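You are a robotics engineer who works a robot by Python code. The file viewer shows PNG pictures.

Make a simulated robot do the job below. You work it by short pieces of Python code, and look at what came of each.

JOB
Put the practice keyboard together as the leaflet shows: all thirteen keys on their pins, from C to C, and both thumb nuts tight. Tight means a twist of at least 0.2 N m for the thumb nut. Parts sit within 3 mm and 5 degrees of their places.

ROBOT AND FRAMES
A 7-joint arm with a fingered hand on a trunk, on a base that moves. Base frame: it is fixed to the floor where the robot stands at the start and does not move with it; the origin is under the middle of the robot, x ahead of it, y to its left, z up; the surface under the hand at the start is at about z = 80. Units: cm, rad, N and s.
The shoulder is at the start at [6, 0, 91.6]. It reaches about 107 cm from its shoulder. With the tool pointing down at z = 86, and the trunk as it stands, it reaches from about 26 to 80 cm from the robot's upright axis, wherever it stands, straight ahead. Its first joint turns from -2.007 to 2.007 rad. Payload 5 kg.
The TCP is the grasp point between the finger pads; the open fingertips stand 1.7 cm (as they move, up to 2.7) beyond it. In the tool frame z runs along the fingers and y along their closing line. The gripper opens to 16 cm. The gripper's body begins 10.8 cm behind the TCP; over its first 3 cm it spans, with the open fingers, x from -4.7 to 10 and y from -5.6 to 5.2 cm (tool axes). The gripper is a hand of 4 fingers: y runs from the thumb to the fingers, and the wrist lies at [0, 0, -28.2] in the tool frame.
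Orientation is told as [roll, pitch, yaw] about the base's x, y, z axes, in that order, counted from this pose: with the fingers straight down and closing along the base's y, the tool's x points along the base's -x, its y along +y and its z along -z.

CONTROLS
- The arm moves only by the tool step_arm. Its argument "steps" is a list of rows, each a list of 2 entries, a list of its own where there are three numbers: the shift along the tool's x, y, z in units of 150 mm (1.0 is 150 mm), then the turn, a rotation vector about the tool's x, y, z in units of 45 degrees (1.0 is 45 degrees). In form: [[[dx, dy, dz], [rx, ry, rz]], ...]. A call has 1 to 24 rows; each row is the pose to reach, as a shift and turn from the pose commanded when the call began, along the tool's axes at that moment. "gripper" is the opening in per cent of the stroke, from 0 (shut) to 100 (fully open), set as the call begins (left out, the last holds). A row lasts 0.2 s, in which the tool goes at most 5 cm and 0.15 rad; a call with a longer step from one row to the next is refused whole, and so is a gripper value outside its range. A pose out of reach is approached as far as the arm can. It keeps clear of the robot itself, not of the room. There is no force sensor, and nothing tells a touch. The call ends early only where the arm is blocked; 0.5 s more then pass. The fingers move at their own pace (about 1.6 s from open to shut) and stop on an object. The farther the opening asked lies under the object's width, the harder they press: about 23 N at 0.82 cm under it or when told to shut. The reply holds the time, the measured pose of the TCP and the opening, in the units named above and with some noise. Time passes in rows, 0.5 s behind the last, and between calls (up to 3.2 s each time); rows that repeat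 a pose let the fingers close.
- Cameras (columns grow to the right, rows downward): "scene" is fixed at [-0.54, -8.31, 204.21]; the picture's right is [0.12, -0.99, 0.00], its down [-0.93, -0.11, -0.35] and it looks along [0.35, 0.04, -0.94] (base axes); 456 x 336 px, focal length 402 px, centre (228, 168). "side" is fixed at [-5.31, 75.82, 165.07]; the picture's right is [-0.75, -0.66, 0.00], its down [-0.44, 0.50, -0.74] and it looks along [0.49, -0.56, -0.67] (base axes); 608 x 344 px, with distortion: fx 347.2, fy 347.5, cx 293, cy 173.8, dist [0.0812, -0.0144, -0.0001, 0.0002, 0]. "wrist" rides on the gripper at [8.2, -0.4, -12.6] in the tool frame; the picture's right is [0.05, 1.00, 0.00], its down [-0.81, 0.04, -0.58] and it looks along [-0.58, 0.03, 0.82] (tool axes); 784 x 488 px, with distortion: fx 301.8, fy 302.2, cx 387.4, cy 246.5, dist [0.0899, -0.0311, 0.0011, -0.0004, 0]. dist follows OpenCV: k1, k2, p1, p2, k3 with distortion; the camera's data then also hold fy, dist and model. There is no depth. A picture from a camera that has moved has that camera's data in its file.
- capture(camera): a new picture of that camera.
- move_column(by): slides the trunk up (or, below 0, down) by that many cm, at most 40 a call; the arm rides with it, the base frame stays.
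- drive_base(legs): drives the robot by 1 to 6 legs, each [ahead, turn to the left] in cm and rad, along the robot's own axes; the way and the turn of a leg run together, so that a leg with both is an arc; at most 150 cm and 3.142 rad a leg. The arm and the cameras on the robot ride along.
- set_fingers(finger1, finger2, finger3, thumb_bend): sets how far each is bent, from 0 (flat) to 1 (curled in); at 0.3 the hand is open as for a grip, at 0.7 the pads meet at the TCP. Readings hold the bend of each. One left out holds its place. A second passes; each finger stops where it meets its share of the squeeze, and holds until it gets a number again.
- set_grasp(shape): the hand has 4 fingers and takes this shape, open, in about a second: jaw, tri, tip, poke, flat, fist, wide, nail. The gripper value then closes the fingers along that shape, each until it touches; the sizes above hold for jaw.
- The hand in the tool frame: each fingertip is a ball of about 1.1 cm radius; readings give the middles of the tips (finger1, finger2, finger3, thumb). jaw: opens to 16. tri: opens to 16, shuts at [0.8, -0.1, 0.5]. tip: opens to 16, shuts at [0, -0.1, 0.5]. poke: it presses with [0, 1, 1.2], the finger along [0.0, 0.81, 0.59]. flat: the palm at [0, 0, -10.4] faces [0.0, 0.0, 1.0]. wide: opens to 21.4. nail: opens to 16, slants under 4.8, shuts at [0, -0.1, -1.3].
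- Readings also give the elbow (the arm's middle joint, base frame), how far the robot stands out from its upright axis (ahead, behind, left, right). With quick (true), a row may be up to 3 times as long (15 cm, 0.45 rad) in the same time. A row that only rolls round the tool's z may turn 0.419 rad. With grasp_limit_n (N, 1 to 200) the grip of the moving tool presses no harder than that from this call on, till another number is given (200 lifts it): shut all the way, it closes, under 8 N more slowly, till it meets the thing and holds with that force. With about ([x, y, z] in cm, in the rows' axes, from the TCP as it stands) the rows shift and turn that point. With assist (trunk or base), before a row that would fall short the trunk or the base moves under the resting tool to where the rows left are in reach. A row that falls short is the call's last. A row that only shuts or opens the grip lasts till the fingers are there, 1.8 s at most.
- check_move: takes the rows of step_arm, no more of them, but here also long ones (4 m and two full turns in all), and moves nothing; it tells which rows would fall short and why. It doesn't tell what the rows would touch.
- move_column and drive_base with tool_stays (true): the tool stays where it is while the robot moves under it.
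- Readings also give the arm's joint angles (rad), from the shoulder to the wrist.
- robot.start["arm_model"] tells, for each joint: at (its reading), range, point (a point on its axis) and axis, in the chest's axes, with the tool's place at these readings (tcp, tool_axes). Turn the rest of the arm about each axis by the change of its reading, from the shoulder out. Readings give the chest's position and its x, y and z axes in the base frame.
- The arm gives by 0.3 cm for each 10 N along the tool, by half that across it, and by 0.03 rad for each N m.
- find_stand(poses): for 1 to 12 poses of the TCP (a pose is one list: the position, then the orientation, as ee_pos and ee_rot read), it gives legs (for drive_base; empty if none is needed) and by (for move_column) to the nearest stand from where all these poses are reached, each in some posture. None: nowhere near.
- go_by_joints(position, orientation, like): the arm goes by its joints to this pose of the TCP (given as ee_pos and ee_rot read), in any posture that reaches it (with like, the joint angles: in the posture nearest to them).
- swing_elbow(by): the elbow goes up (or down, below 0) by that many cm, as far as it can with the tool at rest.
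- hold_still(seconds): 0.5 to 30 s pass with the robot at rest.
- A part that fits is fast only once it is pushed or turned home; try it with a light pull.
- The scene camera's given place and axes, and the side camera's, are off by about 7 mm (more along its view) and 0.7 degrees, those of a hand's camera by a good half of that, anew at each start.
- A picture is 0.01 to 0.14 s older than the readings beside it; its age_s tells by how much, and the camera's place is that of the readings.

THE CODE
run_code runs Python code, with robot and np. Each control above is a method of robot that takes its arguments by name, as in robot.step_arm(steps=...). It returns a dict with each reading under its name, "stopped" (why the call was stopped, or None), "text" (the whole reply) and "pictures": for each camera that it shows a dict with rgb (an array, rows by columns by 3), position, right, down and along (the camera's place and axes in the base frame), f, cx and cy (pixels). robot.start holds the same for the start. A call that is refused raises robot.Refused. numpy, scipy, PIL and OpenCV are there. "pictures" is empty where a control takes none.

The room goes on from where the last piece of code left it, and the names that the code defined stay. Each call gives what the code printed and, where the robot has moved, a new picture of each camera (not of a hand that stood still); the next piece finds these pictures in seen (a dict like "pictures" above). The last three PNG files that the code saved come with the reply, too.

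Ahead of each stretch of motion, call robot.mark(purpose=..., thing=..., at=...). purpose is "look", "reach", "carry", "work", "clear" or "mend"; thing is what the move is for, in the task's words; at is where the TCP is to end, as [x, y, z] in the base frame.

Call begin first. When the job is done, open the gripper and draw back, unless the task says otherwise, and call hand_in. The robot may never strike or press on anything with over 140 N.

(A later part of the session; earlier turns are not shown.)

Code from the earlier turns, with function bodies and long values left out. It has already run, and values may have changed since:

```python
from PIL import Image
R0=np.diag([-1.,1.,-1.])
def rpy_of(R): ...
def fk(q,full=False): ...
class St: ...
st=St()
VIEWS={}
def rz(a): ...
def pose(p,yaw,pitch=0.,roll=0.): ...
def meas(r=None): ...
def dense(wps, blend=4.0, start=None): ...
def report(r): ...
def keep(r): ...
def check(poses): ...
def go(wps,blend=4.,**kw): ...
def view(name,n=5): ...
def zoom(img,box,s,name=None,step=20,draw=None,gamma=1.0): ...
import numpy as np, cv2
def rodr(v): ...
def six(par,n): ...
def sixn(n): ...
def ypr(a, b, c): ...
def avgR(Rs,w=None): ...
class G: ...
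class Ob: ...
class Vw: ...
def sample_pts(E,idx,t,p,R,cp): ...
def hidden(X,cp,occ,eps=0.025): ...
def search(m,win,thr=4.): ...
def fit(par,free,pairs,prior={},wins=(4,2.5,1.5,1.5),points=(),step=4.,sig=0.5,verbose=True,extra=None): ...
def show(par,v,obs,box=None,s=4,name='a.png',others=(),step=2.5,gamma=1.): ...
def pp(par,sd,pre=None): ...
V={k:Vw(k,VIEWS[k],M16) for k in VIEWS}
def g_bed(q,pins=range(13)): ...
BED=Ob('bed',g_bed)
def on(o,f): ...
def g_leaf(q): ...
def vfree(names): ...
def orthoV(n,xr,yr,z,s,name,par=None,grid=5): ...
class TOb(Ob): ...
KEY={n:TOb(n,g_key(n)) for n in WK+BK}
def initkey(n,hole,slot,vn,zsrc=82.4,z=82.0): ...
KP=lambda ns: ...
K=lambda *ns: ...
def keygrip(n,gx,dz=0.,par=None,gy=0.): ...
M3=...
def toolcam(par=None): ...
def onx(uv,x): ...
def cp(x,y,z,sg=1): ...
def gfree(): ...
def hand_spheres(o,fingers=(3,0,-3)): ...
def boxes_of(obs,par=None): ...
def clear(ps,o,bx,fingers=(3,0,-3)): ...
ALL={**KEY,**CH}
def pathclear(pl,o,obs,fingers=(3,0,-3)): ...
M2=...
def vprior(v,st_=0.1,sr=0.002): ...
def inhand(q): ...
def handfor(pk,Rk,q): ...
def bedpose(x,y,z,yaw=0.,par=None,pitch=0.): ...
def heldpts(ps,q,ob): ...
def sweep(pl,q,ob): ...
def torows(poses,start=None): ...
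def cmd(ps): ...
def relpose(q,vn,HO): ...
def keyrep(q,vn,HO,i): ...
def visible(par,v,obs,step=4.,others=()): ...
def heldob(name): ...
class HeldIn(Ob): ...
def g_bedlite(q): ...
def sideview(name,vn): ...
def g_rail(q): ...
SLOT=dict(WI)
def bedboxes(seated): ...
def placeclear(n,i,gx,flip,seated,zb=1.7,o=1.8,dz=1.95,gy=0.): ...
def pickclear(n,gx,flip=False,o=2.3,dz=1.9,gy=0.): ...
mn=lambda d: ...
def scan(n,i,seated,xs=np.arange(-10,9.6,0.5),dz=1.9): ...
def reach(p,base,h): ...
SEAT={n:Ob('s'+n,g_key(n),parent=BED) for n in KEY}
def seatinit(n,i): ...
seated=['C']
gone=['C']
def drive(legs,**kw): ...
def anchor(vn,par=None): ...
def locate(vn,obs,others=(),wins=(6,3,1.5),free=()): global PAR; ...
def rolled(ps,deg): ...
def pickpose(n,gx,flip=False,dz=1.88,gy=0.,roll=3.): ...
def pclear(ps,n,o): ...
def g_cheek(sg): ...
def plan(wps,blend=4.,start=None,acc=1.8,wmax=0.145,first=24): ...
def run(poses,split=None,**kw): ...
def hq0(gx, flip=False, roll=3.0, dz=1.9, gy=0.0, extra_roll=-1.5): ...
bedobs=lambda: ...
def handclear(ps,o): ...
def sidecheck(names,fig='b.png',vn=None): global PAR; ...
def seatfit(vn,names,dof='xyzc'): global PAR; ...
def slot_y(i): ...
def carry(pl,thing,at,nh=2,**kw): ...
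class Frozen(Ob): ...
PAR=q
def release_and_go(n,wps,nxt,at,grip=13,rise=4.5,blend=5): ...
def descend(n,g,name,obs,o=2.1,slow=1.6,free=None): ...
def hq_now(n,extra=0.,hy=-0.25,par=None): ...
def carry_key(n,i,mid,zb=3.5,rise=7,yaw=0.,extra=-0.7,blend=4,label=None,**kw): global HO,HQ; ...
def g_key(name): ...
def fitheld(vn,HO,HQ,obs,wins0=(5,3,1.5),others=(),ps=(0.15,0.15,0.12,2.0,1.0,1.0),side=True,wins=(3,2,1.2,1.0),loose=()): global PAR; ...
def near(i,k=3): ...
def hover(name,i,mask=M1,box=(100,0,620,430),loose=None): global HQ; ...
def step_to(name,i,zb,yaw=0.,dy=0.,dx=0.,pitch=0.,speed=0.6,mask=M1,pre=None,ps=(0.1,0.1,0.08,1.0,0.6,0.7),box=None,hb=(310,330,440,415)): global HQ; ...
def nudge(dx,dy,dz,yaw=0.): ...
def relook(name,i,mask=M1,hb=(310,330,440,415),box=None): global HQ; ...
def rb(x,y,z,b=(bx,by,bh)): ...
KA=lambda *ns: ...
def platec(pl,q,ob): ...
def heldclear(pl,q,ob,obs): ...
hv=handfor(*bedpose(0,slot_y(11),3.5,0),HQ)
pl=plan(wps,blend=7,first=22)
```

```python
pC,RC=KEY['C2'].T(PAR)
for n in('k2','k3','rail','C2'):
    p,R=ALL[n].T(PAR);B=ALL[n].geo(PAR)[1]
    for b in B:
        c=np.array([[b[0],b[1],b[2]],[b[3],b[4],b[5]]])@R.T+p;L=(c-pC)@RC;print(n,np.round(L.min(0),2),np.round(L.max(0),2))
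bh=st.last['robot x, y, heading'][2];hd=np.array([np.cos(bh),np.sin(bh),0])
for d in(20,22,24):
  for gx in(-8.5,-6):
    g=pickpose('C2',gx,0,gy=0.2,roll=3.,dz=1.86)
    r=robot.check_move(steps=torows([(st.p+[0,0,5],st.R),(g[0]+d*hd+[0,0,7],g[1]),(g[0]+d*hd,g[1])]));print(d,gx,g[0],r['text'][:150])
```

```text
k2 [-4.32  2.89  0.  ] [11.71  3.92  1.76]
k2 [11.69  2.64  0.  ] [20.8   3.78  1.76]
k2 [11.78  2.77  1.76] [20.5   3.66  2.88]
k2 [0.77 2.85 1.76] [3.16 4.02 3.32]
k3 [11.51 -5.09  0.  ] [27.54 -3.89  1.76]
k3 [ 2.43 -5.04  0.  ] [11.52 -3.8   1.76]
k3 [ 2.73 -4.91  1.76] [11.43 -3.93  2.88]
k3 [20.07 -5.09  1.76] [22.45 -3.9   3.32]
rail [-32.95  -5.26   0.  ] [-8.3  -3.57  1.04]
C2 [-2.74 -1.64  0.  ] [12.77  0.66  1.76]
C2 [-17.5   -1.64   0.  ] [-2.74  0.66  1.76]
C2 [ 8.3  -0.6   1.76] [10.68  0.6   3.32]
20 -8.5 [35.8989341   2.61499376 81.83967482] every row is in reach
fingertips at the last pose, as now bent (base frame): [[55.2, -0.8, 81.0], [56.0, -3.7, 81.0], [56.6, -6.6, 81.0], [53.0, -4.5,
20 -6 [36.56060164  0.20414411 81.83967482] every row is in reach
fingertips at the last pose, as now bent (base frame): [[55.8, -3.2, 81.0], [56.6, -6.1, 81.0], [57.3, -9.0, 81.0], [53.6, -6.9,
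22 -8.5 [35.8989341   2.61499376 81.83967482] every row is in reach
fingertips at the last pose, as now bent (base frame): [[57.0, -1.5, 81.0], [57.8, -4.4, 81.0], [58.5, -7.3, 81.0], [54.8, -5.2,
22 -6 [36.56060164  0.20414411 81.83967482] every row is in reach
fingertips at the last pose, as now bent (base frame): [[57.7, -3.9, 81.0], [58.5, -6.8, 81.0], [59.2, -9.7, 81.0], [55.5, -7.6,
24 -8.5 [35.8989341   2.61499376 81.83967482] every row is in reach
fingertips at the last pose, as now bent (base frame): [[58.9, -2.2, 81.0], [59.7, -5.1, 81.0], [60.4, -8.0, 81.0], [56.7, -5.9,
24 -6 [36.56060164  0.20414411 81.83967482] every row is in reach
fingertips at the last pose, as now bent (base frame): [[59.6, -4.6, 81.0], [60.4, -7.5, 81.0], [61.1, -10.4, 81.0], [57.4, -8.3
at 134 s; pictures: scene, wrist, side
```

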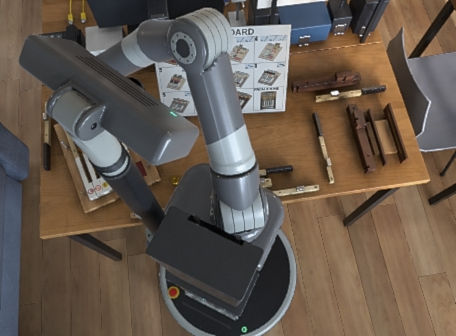

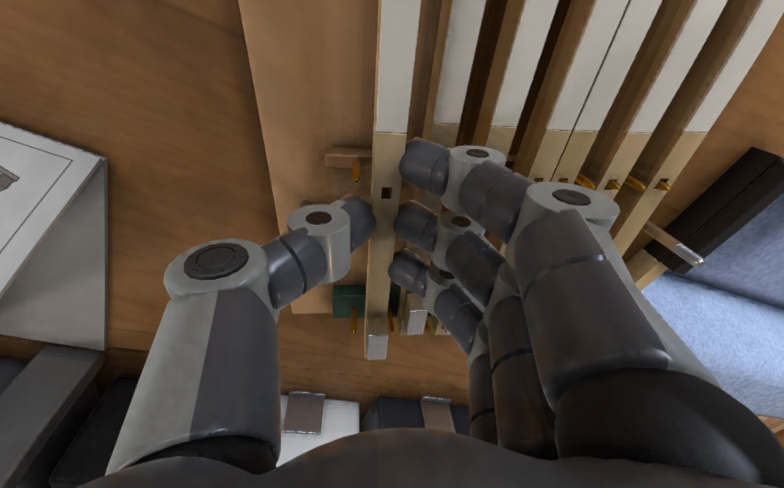

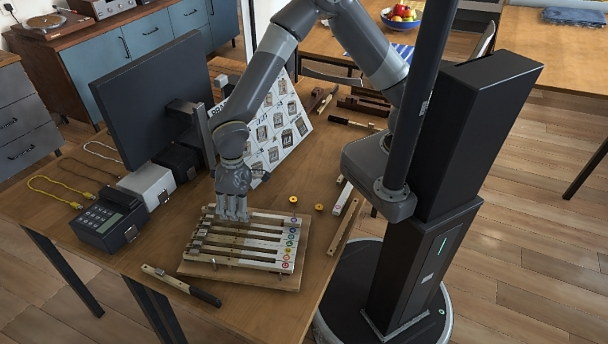

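```python
g=pickpose('C2',-8.8,0,gy=0.2,roll=3.,dz=1.86)
hv=(g[0]+20*hd+[0,0,6],g[1])
wps=[pose([53.5,16,92],-15,0,4),hv]
pl=plan([(st.p+[0,0,4.5],st.R)]+wps,blend=6,first=23);print(plan.split,pathclear(pl,2.1,KA('k2','C2')+[BED]));print(hv[0])
r=release_and_go('key B',wps,'high C key',g[0],blend=6)
if r is not None:
    seated.append('B');seatinit('B',11)
    drive([[-20,0]])
    sidecheck(['A','B'])
    view('pC2',4);V['pC2']=Vw('pC2',VIEWS['pC2'],M2)
    show(PAR,V['pC2'],KA('C2','k2','k3','rail','k1'),(0,0,784,488),1.7,'a.png',step=4)
```

```text
[16] {}
[54.64779757 -3.84081293 87.83967482]
16 rows; check: every row is in reach
fingertips at the last pose, as now bent (base frame): [[55.1, -0.5, 87.0], [55.9, -3.4, 87.0], [56.6, -6.4, 87.0], [52.9, -4.3, 87.2]]
t 135.3 pos [52.69, 34.02, 86.75] rpy [ 4.64 -0.69 32.54] open 2.08 stop None | err [ 0.06 -0.   -0.01] [ 0.04 -0.05  0.05] q [-0.654, 0.668, 0.78, 1.95, -0.815, 0.845, -0.942]
t 139.0 pos [54.57, -3.78, 87.6] rpy [  2.98   0.46 -74.94] open 2.12 stop None | err [-0.08  0.06 -0.24] [ 0.44  0.14 -0.29] q [-0.026, 0.141, 0.471, 2.559, -0.246, 0.475, -0.122]
t 140.6 pos [35.68, 2.93, 87.55] rpy [  3.04   0.46 -74.71] open 2.12 stop None | err [-0.44 -0.14 -0.29] [0.45 0.08 0.17] q [-0.03, 0.141, 0.471, 2.559, -0.25, 0.473, -0.119]
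[18.08  -6.8   -0.344] [-0.46   0.26  -0.348] None
A height at head -0.09, balance -0.03, rear 0.02
B height at head -0.02, balance 0.00, rear 0.02
at 141 s; pictures: scene, wrist, side, b.png, a.png
```

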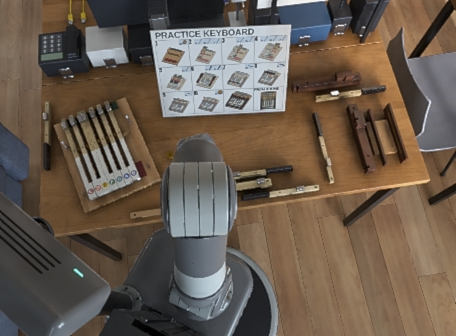

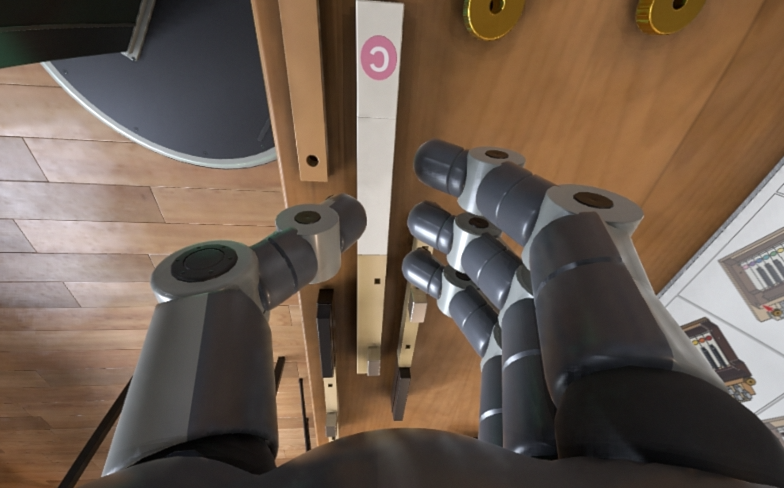

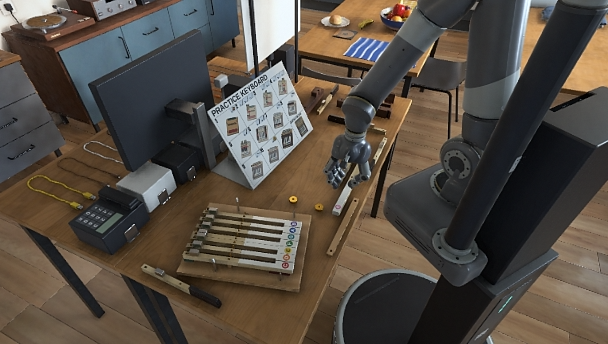

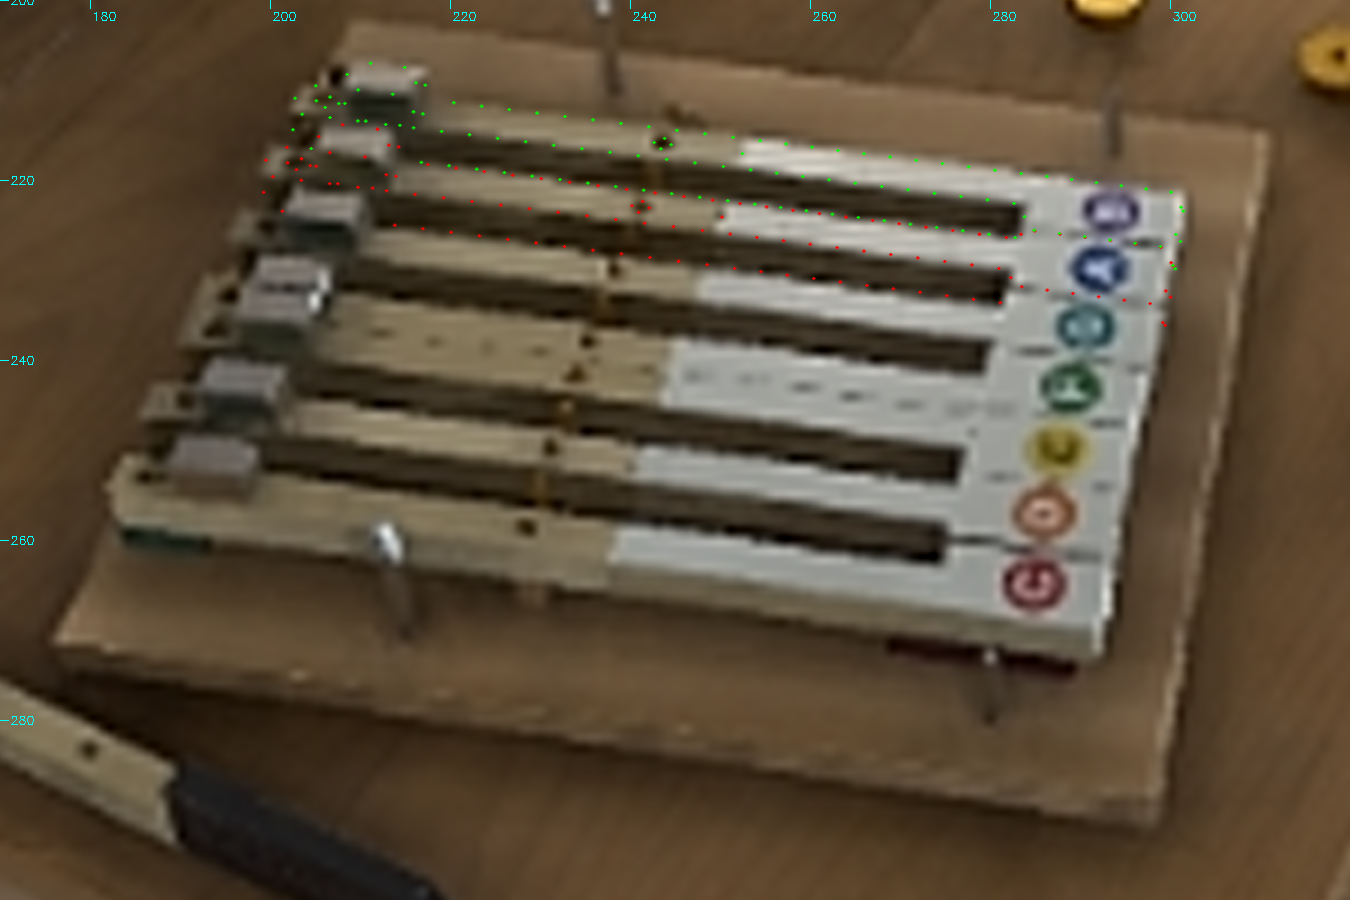

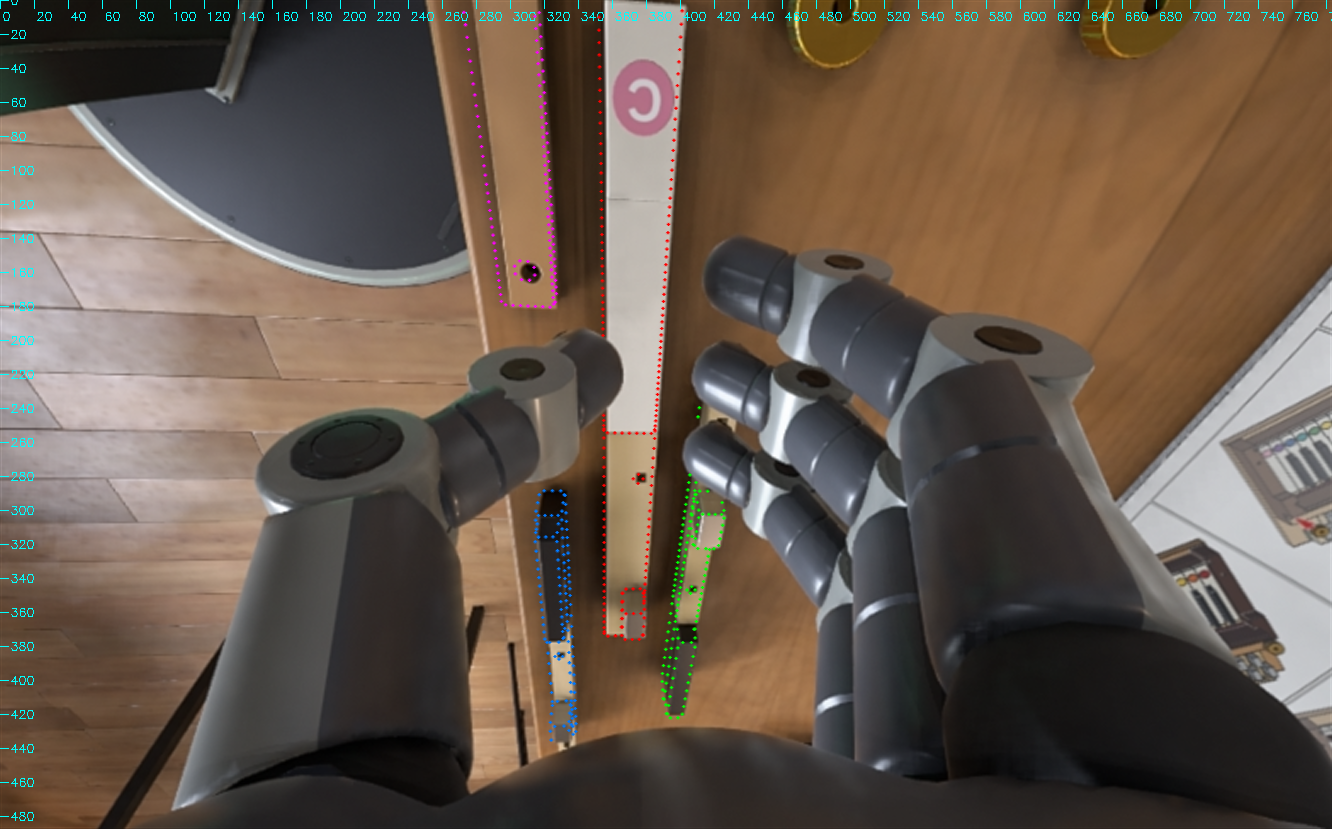

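```python
obs=KA('C2','k2','k3','rail')
locate('pC2',obs,free=['C2','rail','k2'])
pC,RC=KEY['C2'].T(PAR)
for n in('k2','k3','rail','C2'):
    p,R=ALL[n].T(PAR);B=ALL[n].geo(PAR)[1]
    for b in B[:1]:
        c=np.array([[b[0],b[1],b[2]],[b[3],b[4],b[5]]])@R.T+p;L=(c-pC)@RC;print(n,np.round(L.min(0),2),np.round(L.max(0),2))
print('TCP',np.round(RC.T@(st.p-pC),2))
show(PAR,V['pC2'],obs,(250,0,520,440),3,'a.png',step=4)
for o,gy in((3.1,-0.35),(4.4,0.3)):
  for gx,dz in((-9,3.2),(-8.8,2.9),(-8.6,2.8),(-7.5,2.7),(-7,2.3),(-6.5,2.0),(-6,2.0)):
    g=pickpose('C2',gx,0,gy=gy,roll=0.,dz=dz);print(o,gx,dz,clear(g,o,boxes_of(obs)))
```

```text
pC2/C2 n=185 med 0.14 in0.5 0.97;  pC2/k2 n=131 med 0.20 in0.5 0.85;  pC2/k3 n=111 med 0.27 in0.5 0.74;  pC2/rail n=76 med 0.25 in0.5 0.71;
moved {'C2.x': -0.02, 'C2.y': 0.02, 'C2.c': -0.02, 'rail.x': 0.08, 'rail.y': -0.04, 'rail.c': 0.17, 'k2.x': 0.03, 'k2.y': -0.03, 'k2.c': -0.0}
pC2~x=-0.164(0.032) pC2~y=0.040(0.055) pC2~z=0.189(0.038) pC2~a=0.155(0.079) pC2~b=0.048(0.108) pC2~c=0.031(0.077)
anchor shift [-0.571 -0.083 -0.103] rot [0.53 0.16 0.26]
k2 [-4.26  2.92  0.  ] [11.78  3.96  1.76]
k3 [11.54 -5.07  0.  ] [27.57 -3.87  1.76]
rail [-32.86  -5.22   0.  ] [-8.22 -3.45  1.04]
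C2 [-2.74 -1.64  0.  ] [12.77  0.66  1.76]
TCP [-8.93 -0.03  7.76]
3.1 -9 3.2 {'C2': (0.57, 'T'), 'k2': (0.93, '3'), 'rail': (0.46, 'T')}
3.1 -8.8 2.9 {'C2': (0.42, 'T'), 'k2': (0.65, '3'), 'rail': (0.17, 'T')}
3.1 -8.6 2.8 {'C2': (0.38, 'T'), 'k2': (0.45, '3'), 'rail': (0.07, 'T')}
3.1 -7.5 2.7 {'C2': (0.35, 'T'), 'k2': (-0.35, '3'), 'rail': (0.16, 'T')}
3.1 -7 2.3 {'C2': (0.27, 'T'), 'k2': (-0.67, '3'), 'rail': (0.21, 'T')}
3.1 -6.5 2.0 {'C2': (0.26, 'T'), 'k2': (-0.84, '3'), 'rail': (0.52, 'T')}
3.1 -6 2.0 {'C2': (0.26, 'T'), 'k2': (-0.84, '3')}
4.4 -9 3.2 {'C2': (0.57, 'T'), 'k2': (0.84, '3'), 'rail': (0.46, 'T')}
4.4 -8.8 2.9 {'C2': (0.42, 'T'), 'k2': (0.54, '3'), 'rail': (0.17, 'T')}
4.4 -8.6 2.8 {'C2': (0.38, 'T'), 'k2': (0.32, '3'), 'rail': (0.07, 'T')}
4.4 -7.5 2.7 {'C2': (0.35, 'T'), 'k2': (-0.68, '3'), 'rail': (0.16, 'T')}
4.4 -7 2.3 {'C2': (0.27, 'T'), 'k2': (-1.1, '3'), 'rail': (0.21, 'T')}
4.4 -6.5 2.0 {'C2': (0.26, 'T'), 'k2': (-1.11, '3'), 'rail': (0.52, 'T')}
4.4 -6 2.0 {'C2': (0.26, 'T'), 'k2': (-1.11, '3')}
at 141 s; pictures: a.png
```

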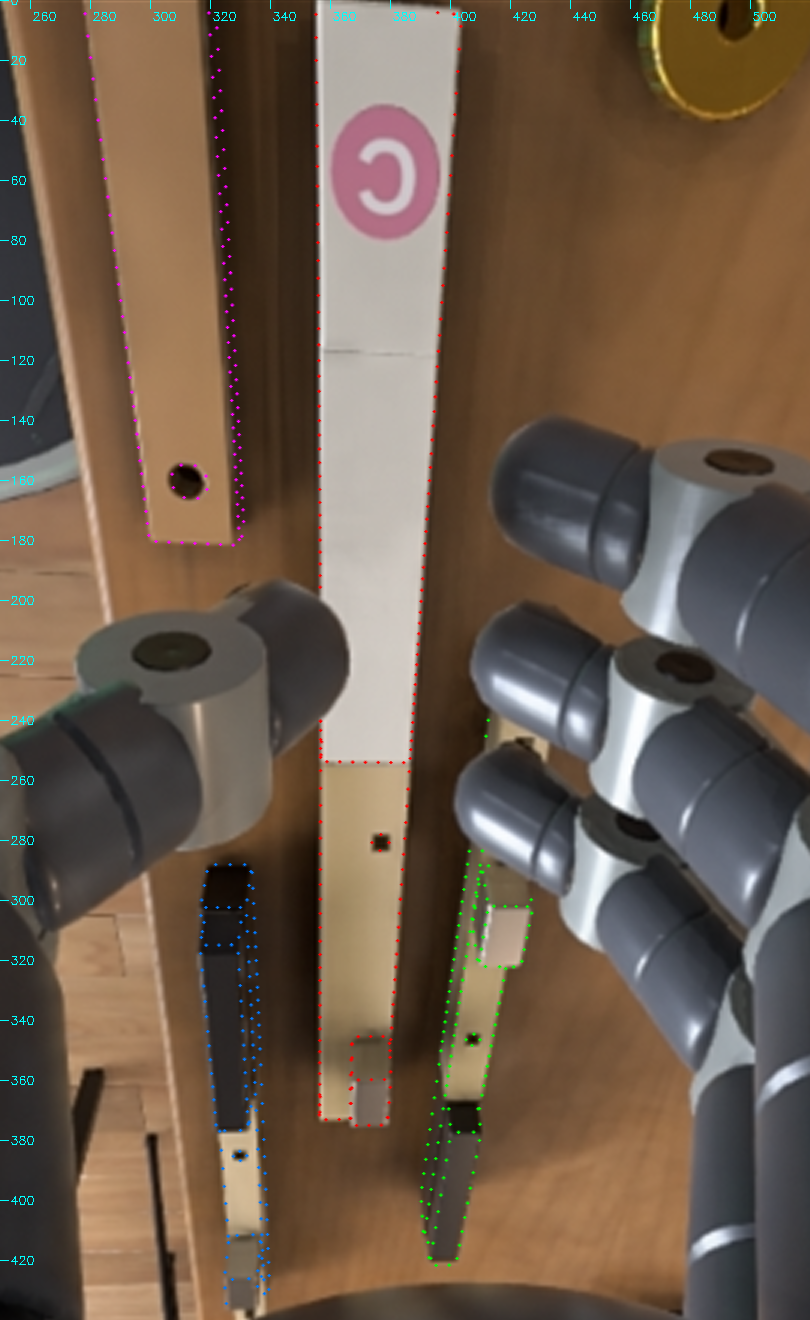

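```python
w1=pickpose('C2',-8.9,0,gy=0.15,roll=-4.,dz=4.5)
w2=pickpose('C2',-8.8,0,gy=0.15,roll=-5.,dz=2.65)
w3=pickpose('C2',-4.7,0,gy=0.12,roll=-4.,dz=2.35)
w4=pickpose('C2',-5.25,0,gy=-0.2,roll=2.5,dz=1.80)
for w in(w1,w2,w3,w4): print(clear(w,4.2,boxes_of(obs)))
pl=plan([(*w1,2.2),(*w2,1.2),(*w3,1.0),(*w4,0.7)],blend=0.5);r=check(pl)
print(pathclear(pl,4.2,KA('C2','rail','k3')))
if 'every row' in r['text']:
    robot.mark(purpose='reach',thing='high C key',at=list(map(float,w4[0])))
    run(pl,gripper=26)
    view('gC2',4);V['gC2']=Vw('gC2',VIEWS['gC2'],M3)
    show(PAR,V['gC2'],obs,(0,0,784,488),1.7,'a.png',step=4)
```

```text
{}
{'C2': (0.51, 'T'), 'k2': (0.45, '3'), 'rail': (0.2, 'T')}
{'C2': (0.41, 'T'), 'k2': (-1.1, '3')}
{'C2': (0.64, 'T'), 'k2': (-1.11, '3')}
10 rows; check: every row is in reach
fingertips at the last pose, as now bent (base frame): [[37.8, 2.8, 81.1], [38.5, -0.1, 81.1], [39.3, -3.0, 81.1], [34.3, -1.2, 81.1]]
{'C2': (0.41, 'T'), 'rail': (0.15, 'T')}
t 143.0 pos [36.37, -0.66, 81.85] rpy [  2.23  -0.17 -74.31] open 4.27 stop None | err [ 0.02 -0.06  0.07] [-0.24  0.21  0.35] q [-0.079, 0.337, 0.309, 2.545, -0.459, 0.295, 0.051]
at 143 s; pictures: scene, wrist, side, a.png
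```

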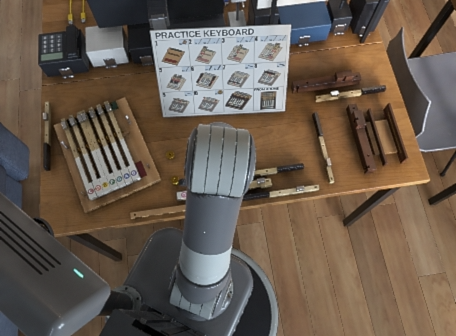

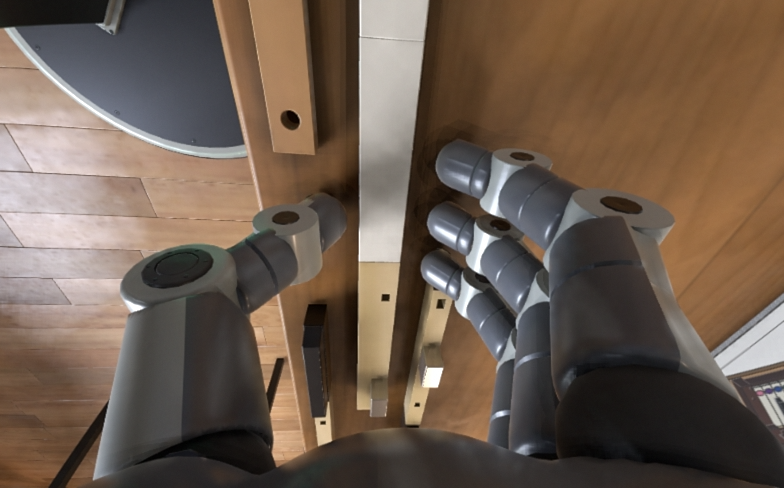

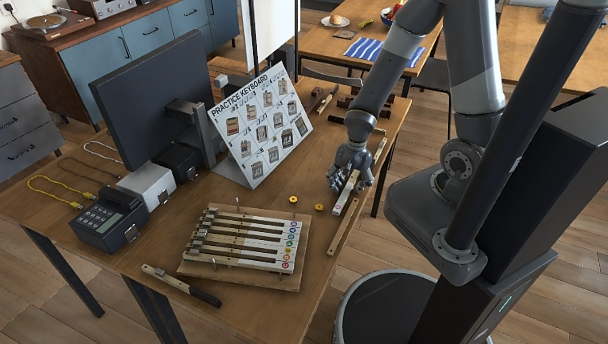

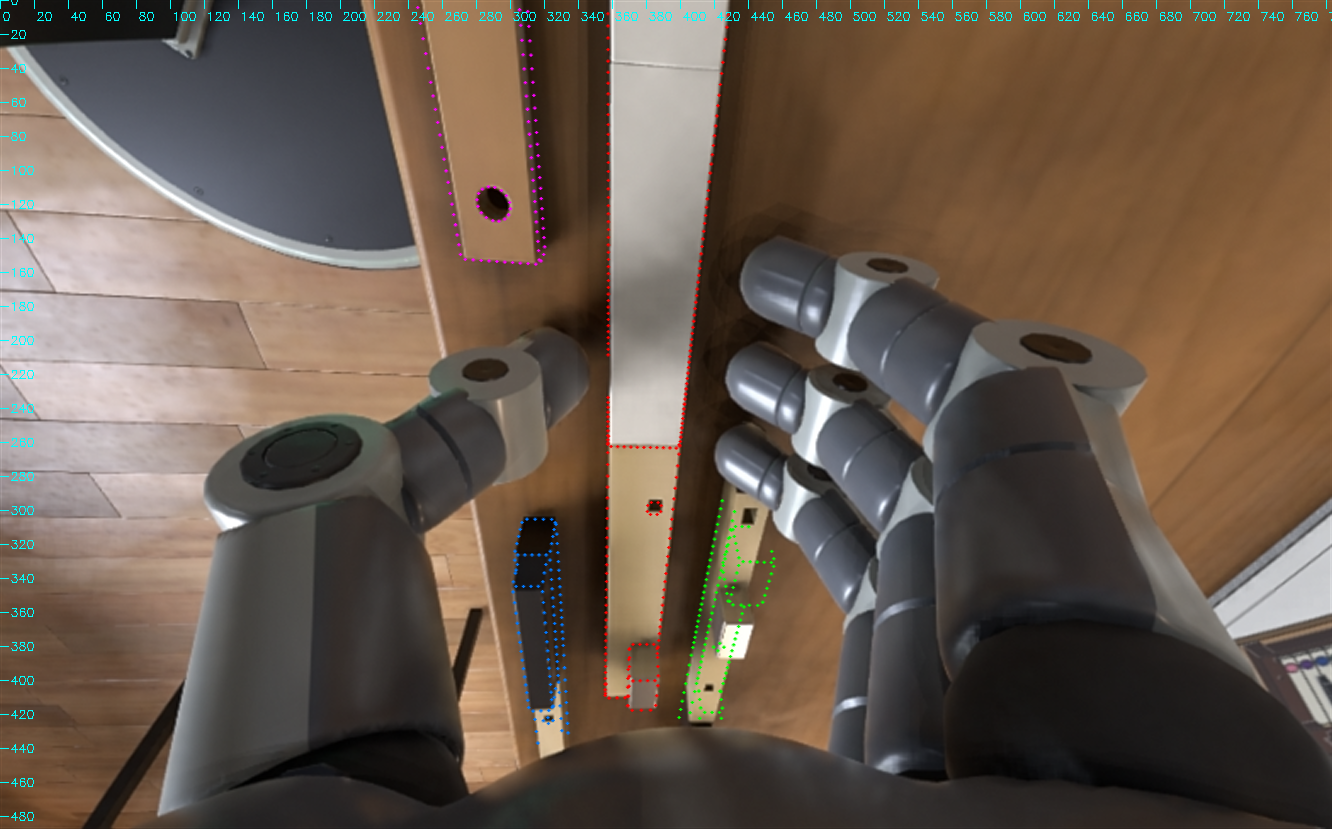

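```python
PAR['k2.x']+=3.7*RC[0,0];PAR['k2.y']+=3.7*RC[1,0]
locate('gC2',KA('C2','k3','rail'),others=KA('k2'),wins=(4,2,1.3),free=['C2'])
pr={k:(PAR[k],0.5 if k[-1]!='c' else 0.05) for k in KP(['k2'])}
PAR,sd=fit(PAR,KP(['k2']),[(V['gC2'],KA('k2'),KA('C2'))],pr,wins=(8,5,3,1.5));print(pp(PAR,sd,'k2'))
pC,RC=KEY['C2'].T(PAR);print('TCP',np.round(RC.T@(st.p-pC),2),np.degrees(rpy_of(st.R)))
show(PAR,V['gC2'],obs,(250,0,520,440),3,'a.png',step=4)
HO=heldob('C2');HQ=hq_now('C2',-1.3);SLOT['C2']=12
hv=handfor(*bedpose(0,slot_y(12),3.5,0),HQ);print(hv[0],np.degrees(rpy_of(hv[1])))
mid=[pose([42,13,92],-30,0,3.5)]
wps=[(st.p+[0,0,7],st.R)]+mid+[(hv[0]+[0,0,3.5],hv[1]),(*hv,2.0)]
pl=plan(wps,blend=5,first=22);print(plan.split);r=check(pl);sweep(pl,HQ,HO);platec(pl,HQ,HO);heldclear(pl,HQ,HO,KA('k3','k2','rail')+[BED]+[SEAT[n] for n in seated]);print(pathclear(pl,2,KA('k2','rail')+[BED]))
```

```text
gC2/C2 n=224 med 0.13 in0.5 0.92;  gC2/k3 n=111 med 0.26 in0.5 0.76;  gC2/rail n=63 med 0.15 in0.5 0.89;
moved {'C2.x': 0.02, 'C2.y': 0.01, 'C2.c': 0.06}
gC2~x=-0.031(0.005) gC2~y=0.055(0.009) gC2~z=0.227(0.017) gC2~a=0.291(0.055) gC2~b=0.016(0.104) gC2~c=0.021(0.027)
anchor shift [-0.043  0.     0.312] rot [0.06 0.28 0.31]
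  gC2/k2 n=106 med 0.20 in0.5 0.82;
k2.x=44.407(0.011) k2.y=-16.411(0.019) k2.c=104.876(0.077)
None
TCP [-5.26 -0.26  2.11] [  2.24070587   0.12930105 -74.35614208]
expected in hand [ 5.26  0.24 -2.03] [-3.5 -0.1 -0.2]
[47.69959703 28.80549337 88.49474609] [ 3.54070587  0.12930105 31.68308632]
[18]
18 rows; check: every row is in reach
fingertips at the last pose, as now bent (base frame): [[43.9, 29.8, 87.5], [46.4, 31.4, 87.5], [49.0, 32.9, 87.5], [49.7, 26.0, 87.5]]
held part/hand to leaflet 2.6, to shoulder axis 23.3
to trunk plate 10.2
held part to others {'k3': (2.27, 0), 'k2': (1.96, 0), 'rail': (1.87, 0), 'sB': (1.74, 17)}
{'k2': (0.74, '3')}
at 143 s; pictures: scene, wrist, side, a.png
```

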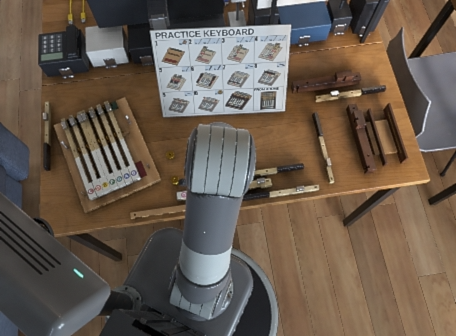

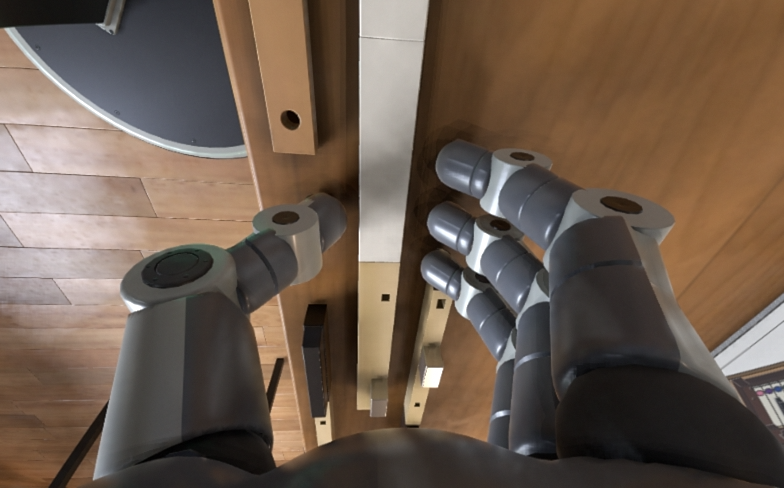

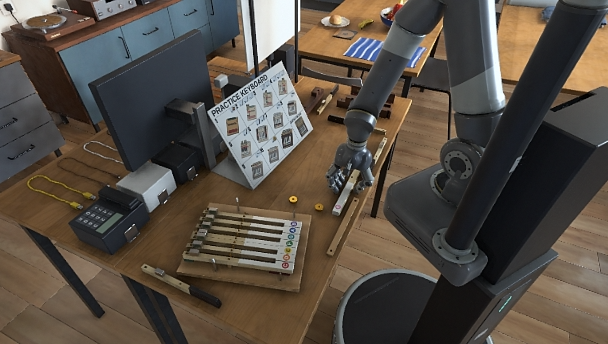

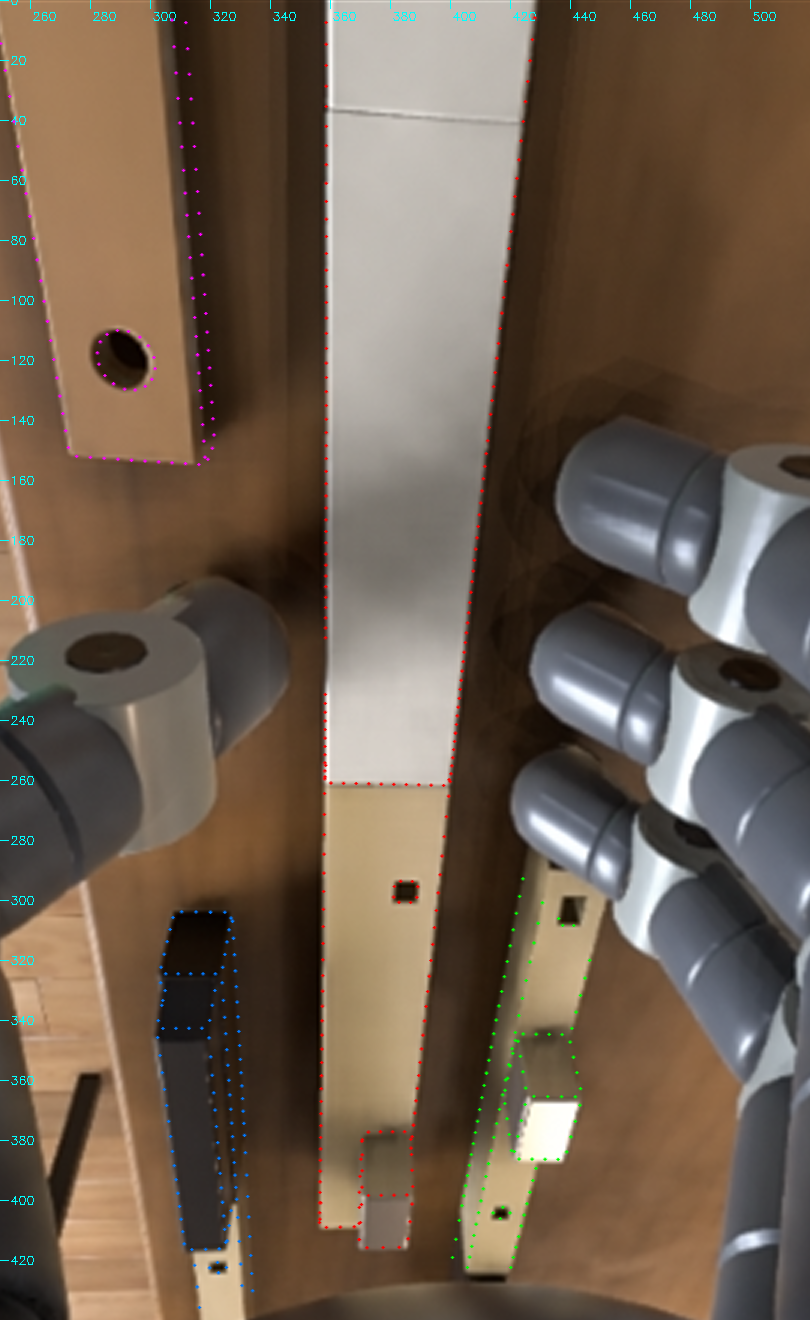

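```python
run([(st.p-[0,0,0.16],st.R)])
HQ=hq_now('C2',-1.3)
hv=handfor(*bedpose(0,slot_y(12),3.9,0),HQ)
wps=[(st.p+[0,0,7],st.R)]+mid+[(hv[0]+[0,0,3.5],hv[1]),(*hv,2.0)]
pl=plan(wps,blend=5,first=22)
carry(pl,'high C key',hv[0]-[0,0,2]);gone.append('C2')
view('hC2',5)
Image.fromarray(zoom(VIEWS['hC2']['rgb'],(0,0,784,488),1.7,None)).save('b.png')
V['hC2']=Vw('hC2',VIEWS['hC2'],M2);V.pop('hC2s',None)
for k in sixn('hC2~'): PAR[k]=0.
hover('hC2',12,box=(150,0,700,430))
```

```text
t 143.7 pos [36.35, -0.67, 81.88] rpy [ 1.830e+00 -6.000e-02 -7.454e+01] open 4.06 stop None | err [ 0.04 -0.07 -0.05] [-0.29  0.34 -0.19] q [-0.073, 0.339, 0.312, 2.539, -0.457, 0.307, 0.044]
expected in hand [ 5.26  0.24 -1.87] [-3.5 -0.1 -0.2]
t 149.4 pos [48.03, 28.84, 88.32] rpy [ 3.09 -0.57 30.94] open 1.88 stop None | err [ 0.34  0.03 -0.42] [-0.02 -0.83 -0.75] q [-0.311, 0.688, 0.798, 1.869, -0.843, 0.965, -1.316]
H.x=5.033(0.052) H.y=0.365(0.028) H.z=-1.831(0.051) H.a=-0.273(0.813) H.b=-1.422(0.158) H.c=-2.354(0.207) hC2~x=-0.117(0.006) hC2~y=0.029(0.005) hC2~z=-0.043(0.006) hC2~a=-0.052(0.026) hC2~b=0.121(0.026) hC2~c=-0.024(0.020)
H:0.50 bed:0.11 sC:0.14 sE:0.33 sD:0.16 sF:0.26 sG:0.12 sA:0.14 sB:0.20 k5:0.26 H:0.49
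  G x -0.00 | y: front 0.02, -12.5 0.02, hole 0.03, slot 0.04
  A x -0.02 | y: front -0.02, -12.5 -0.02, hole 0.00, slot 0.02
  B x 0.00 | y: front -0.07, -12.5 -0.05, hole -0.02, slot 0.01
hole [-0.018 -0.117  3.538] slot [-0.038 -0.704  3.89 ] head [0.012 0.766 3.008] rpy [ 2.79 -1.73 -2.89]
anchor shift [ 0.245 -0.038 -0.452] rot [-0.13 -0.74 -0.72]
at 149 s; pictures: scene, wrist, side, b.png, a.png
```

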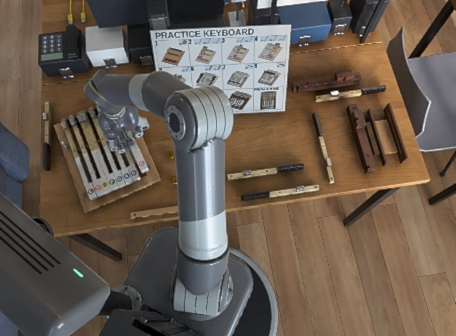

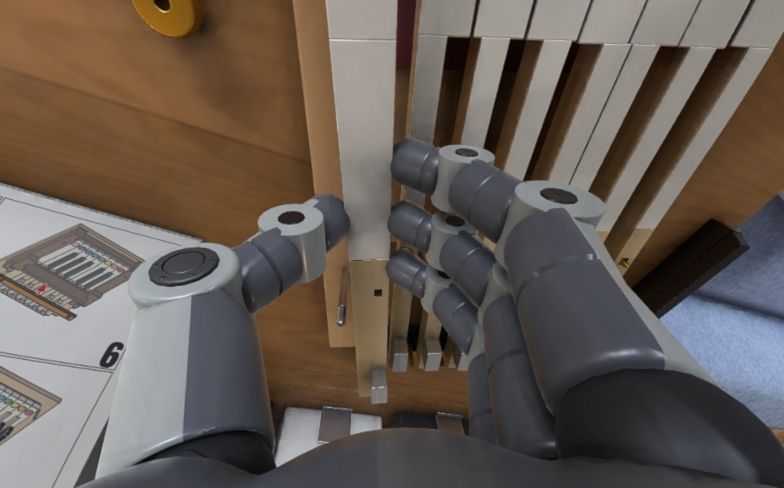

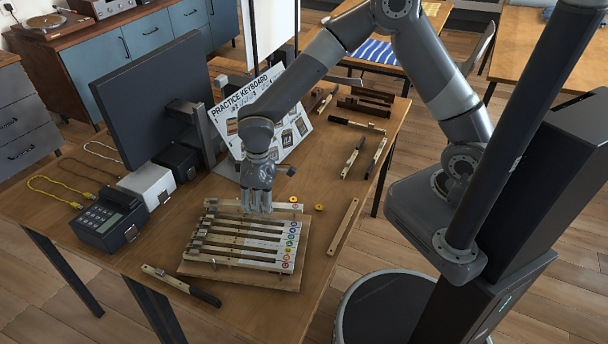

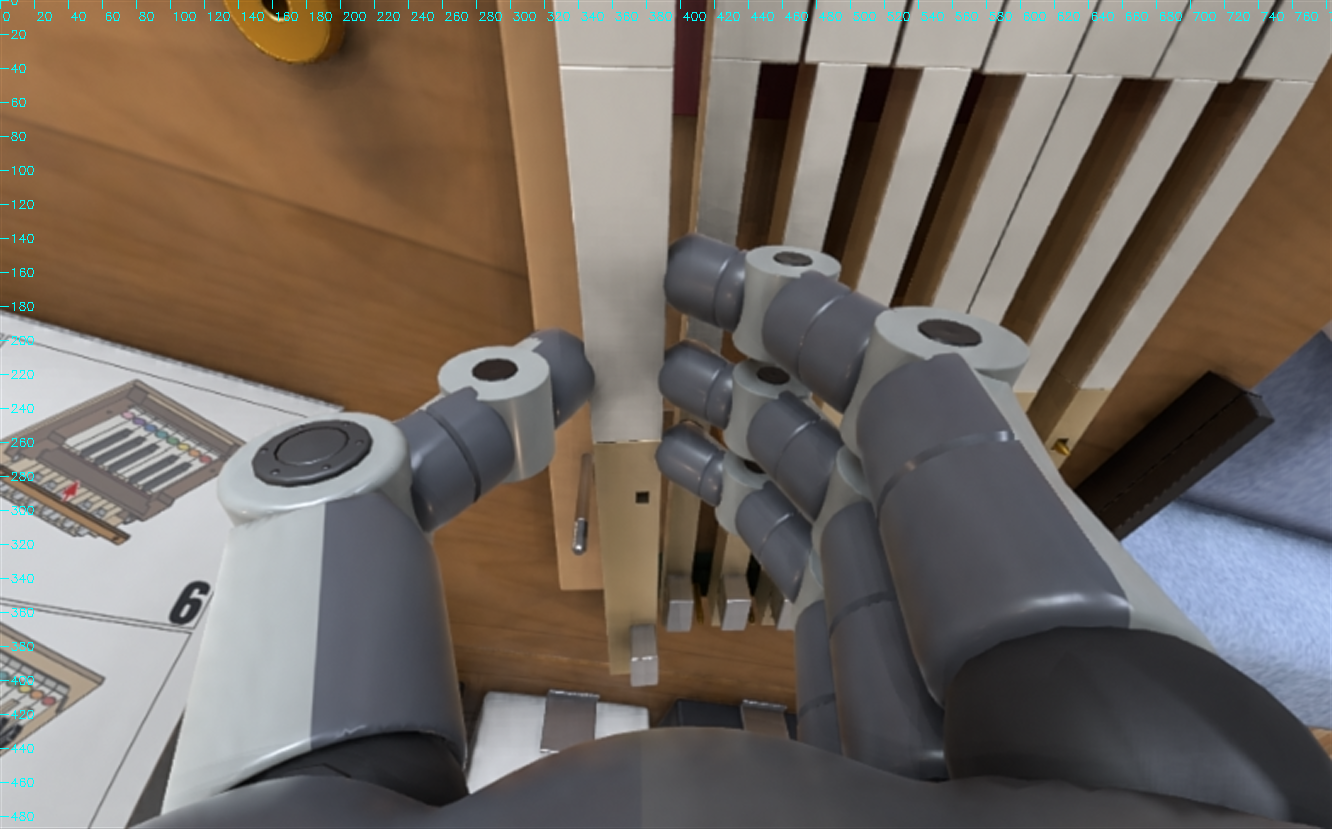

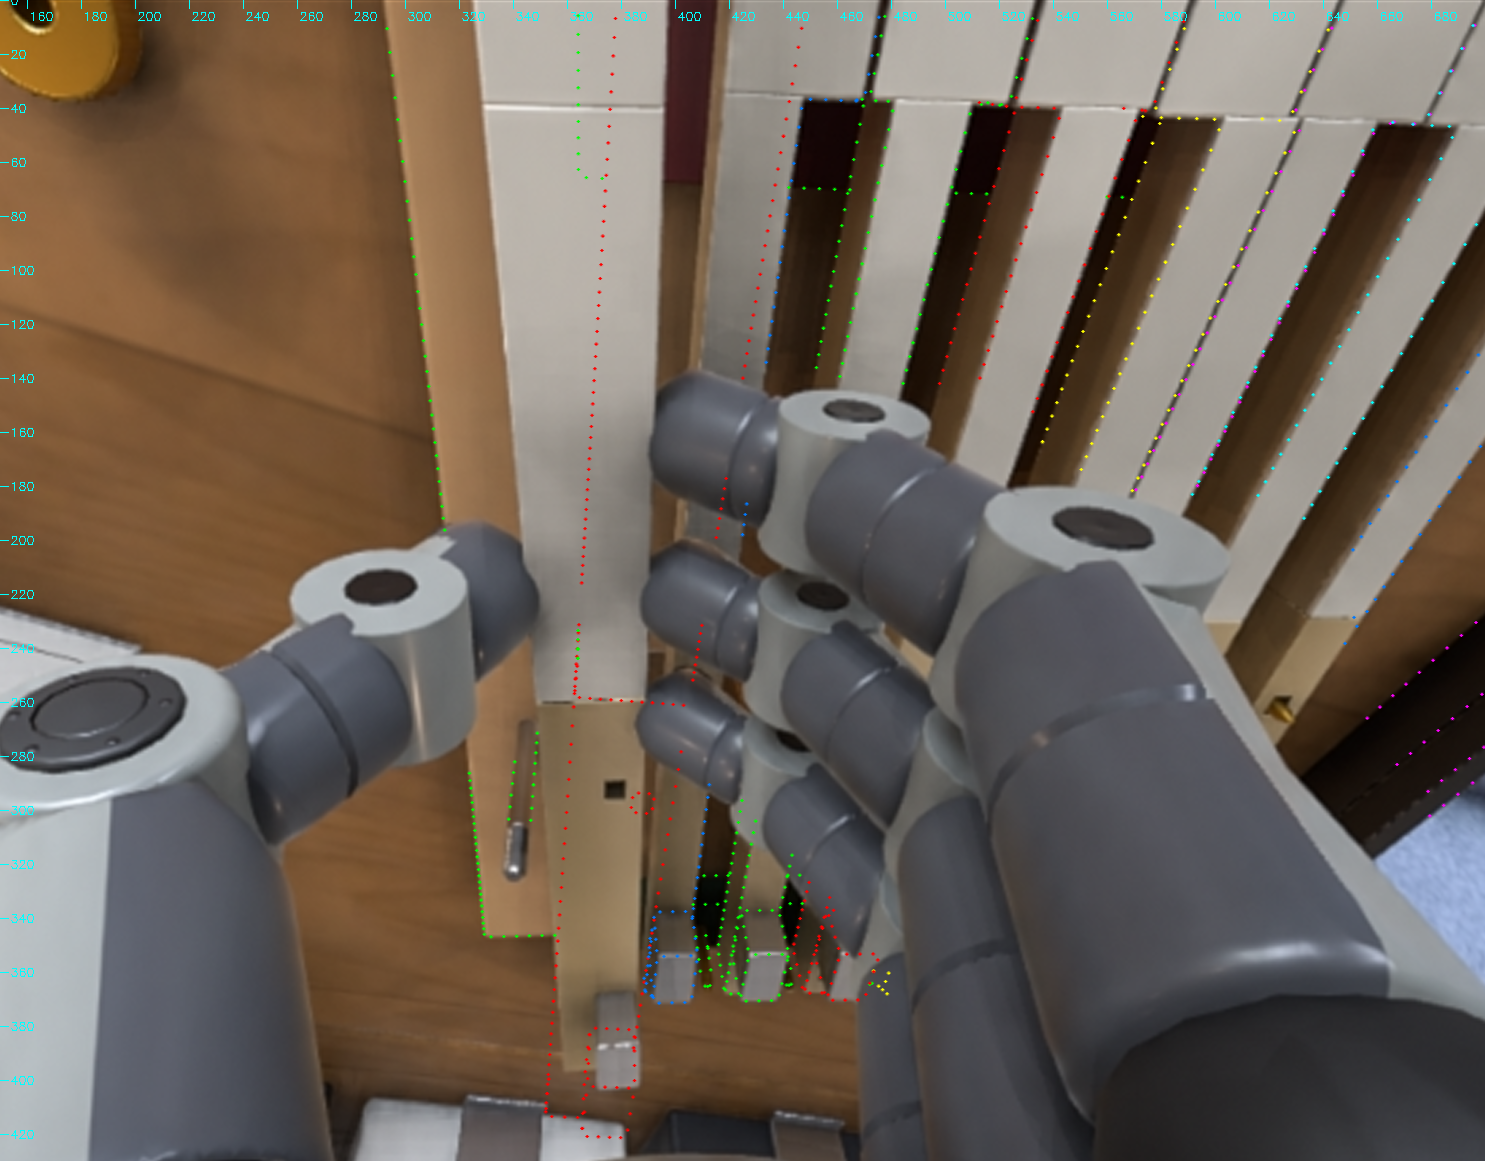

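```python
from scipy.optimize import least_squares
def pnp_held(vn,HQ,X,uv):
    v=V[vn];c=v.cam(PAR);ph,Rh=v.hand(PAR);Rl=Rh@R0
    def f(x):
        q=dict(HQ);q.update(dict(zip(sixn('H.'),x)));t,R=inhand(q)
        W=ph+(np.array(X)@R.T+t)@Rl.T
        return (c.proj(W)-np.array(uv)).ravel()
    s=least_squares(f,[HQ[k] for k in sixn('H.')]);q=dict(PAR);q.update(dict(zip(sixn('H.'),s.x)))
    print(np.round(s.x[:3],2),np.round(np.degrees(s.x[3:]),2),np.round(s.fun,1));return q
X=[(0,0,1.76),(-2.74,-1.64,1.76),(-2.74,0.66,1.76),(-12.5,-1.64,1.76),(-12.5,0.66,1.76),(8.3,-0.6,3.32),(8.3,0.6,3.32),(10.68,-0.6,3.32),(10.68,0.6,3.32),(12.77,-1.64,1.76)]
uv=[(377.7,292.3),(349,260),(388.5,259.5),(328.3,38.7),(395.3,40),(370.5,387),(386.5,387),(371.5,402),(386,402.5),(358.5,396)]
HQ=pnp_held('hC2',HQ,X,uv)
print(st.last['fingertips'],st.last['bend'])
r=VIEWS['hC2'];
Image.fromarray(zoom(V['hC2s'].img,(175,180,325,280),9,None)).save('b.png')
show(HQ,V['hC2'],[HO],(250,0,520,440),3,'a.png',step=4)
```

```text
[ 5.01 -0.31 -2.32] [-2.77  3.6   2.28] [ 0.2  0.3 -1.3 -0.7  1.3 -1.1 -1.2  0.2  1.1  0.5 -0.2  0.4  0.3 -0.3
 -0.7  0.9  0.3 -0.3  0.3 -0.3]
[[3.02, 0.86, 0.58], [-0.02, 1.02, 0.6], [-2.97, 1.07, 0.64], [0.08, -2.99, 0.43]] [0.71, 0.7, 0.7, 0.61]
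at 149 s; pictures: b.png, a.png
```

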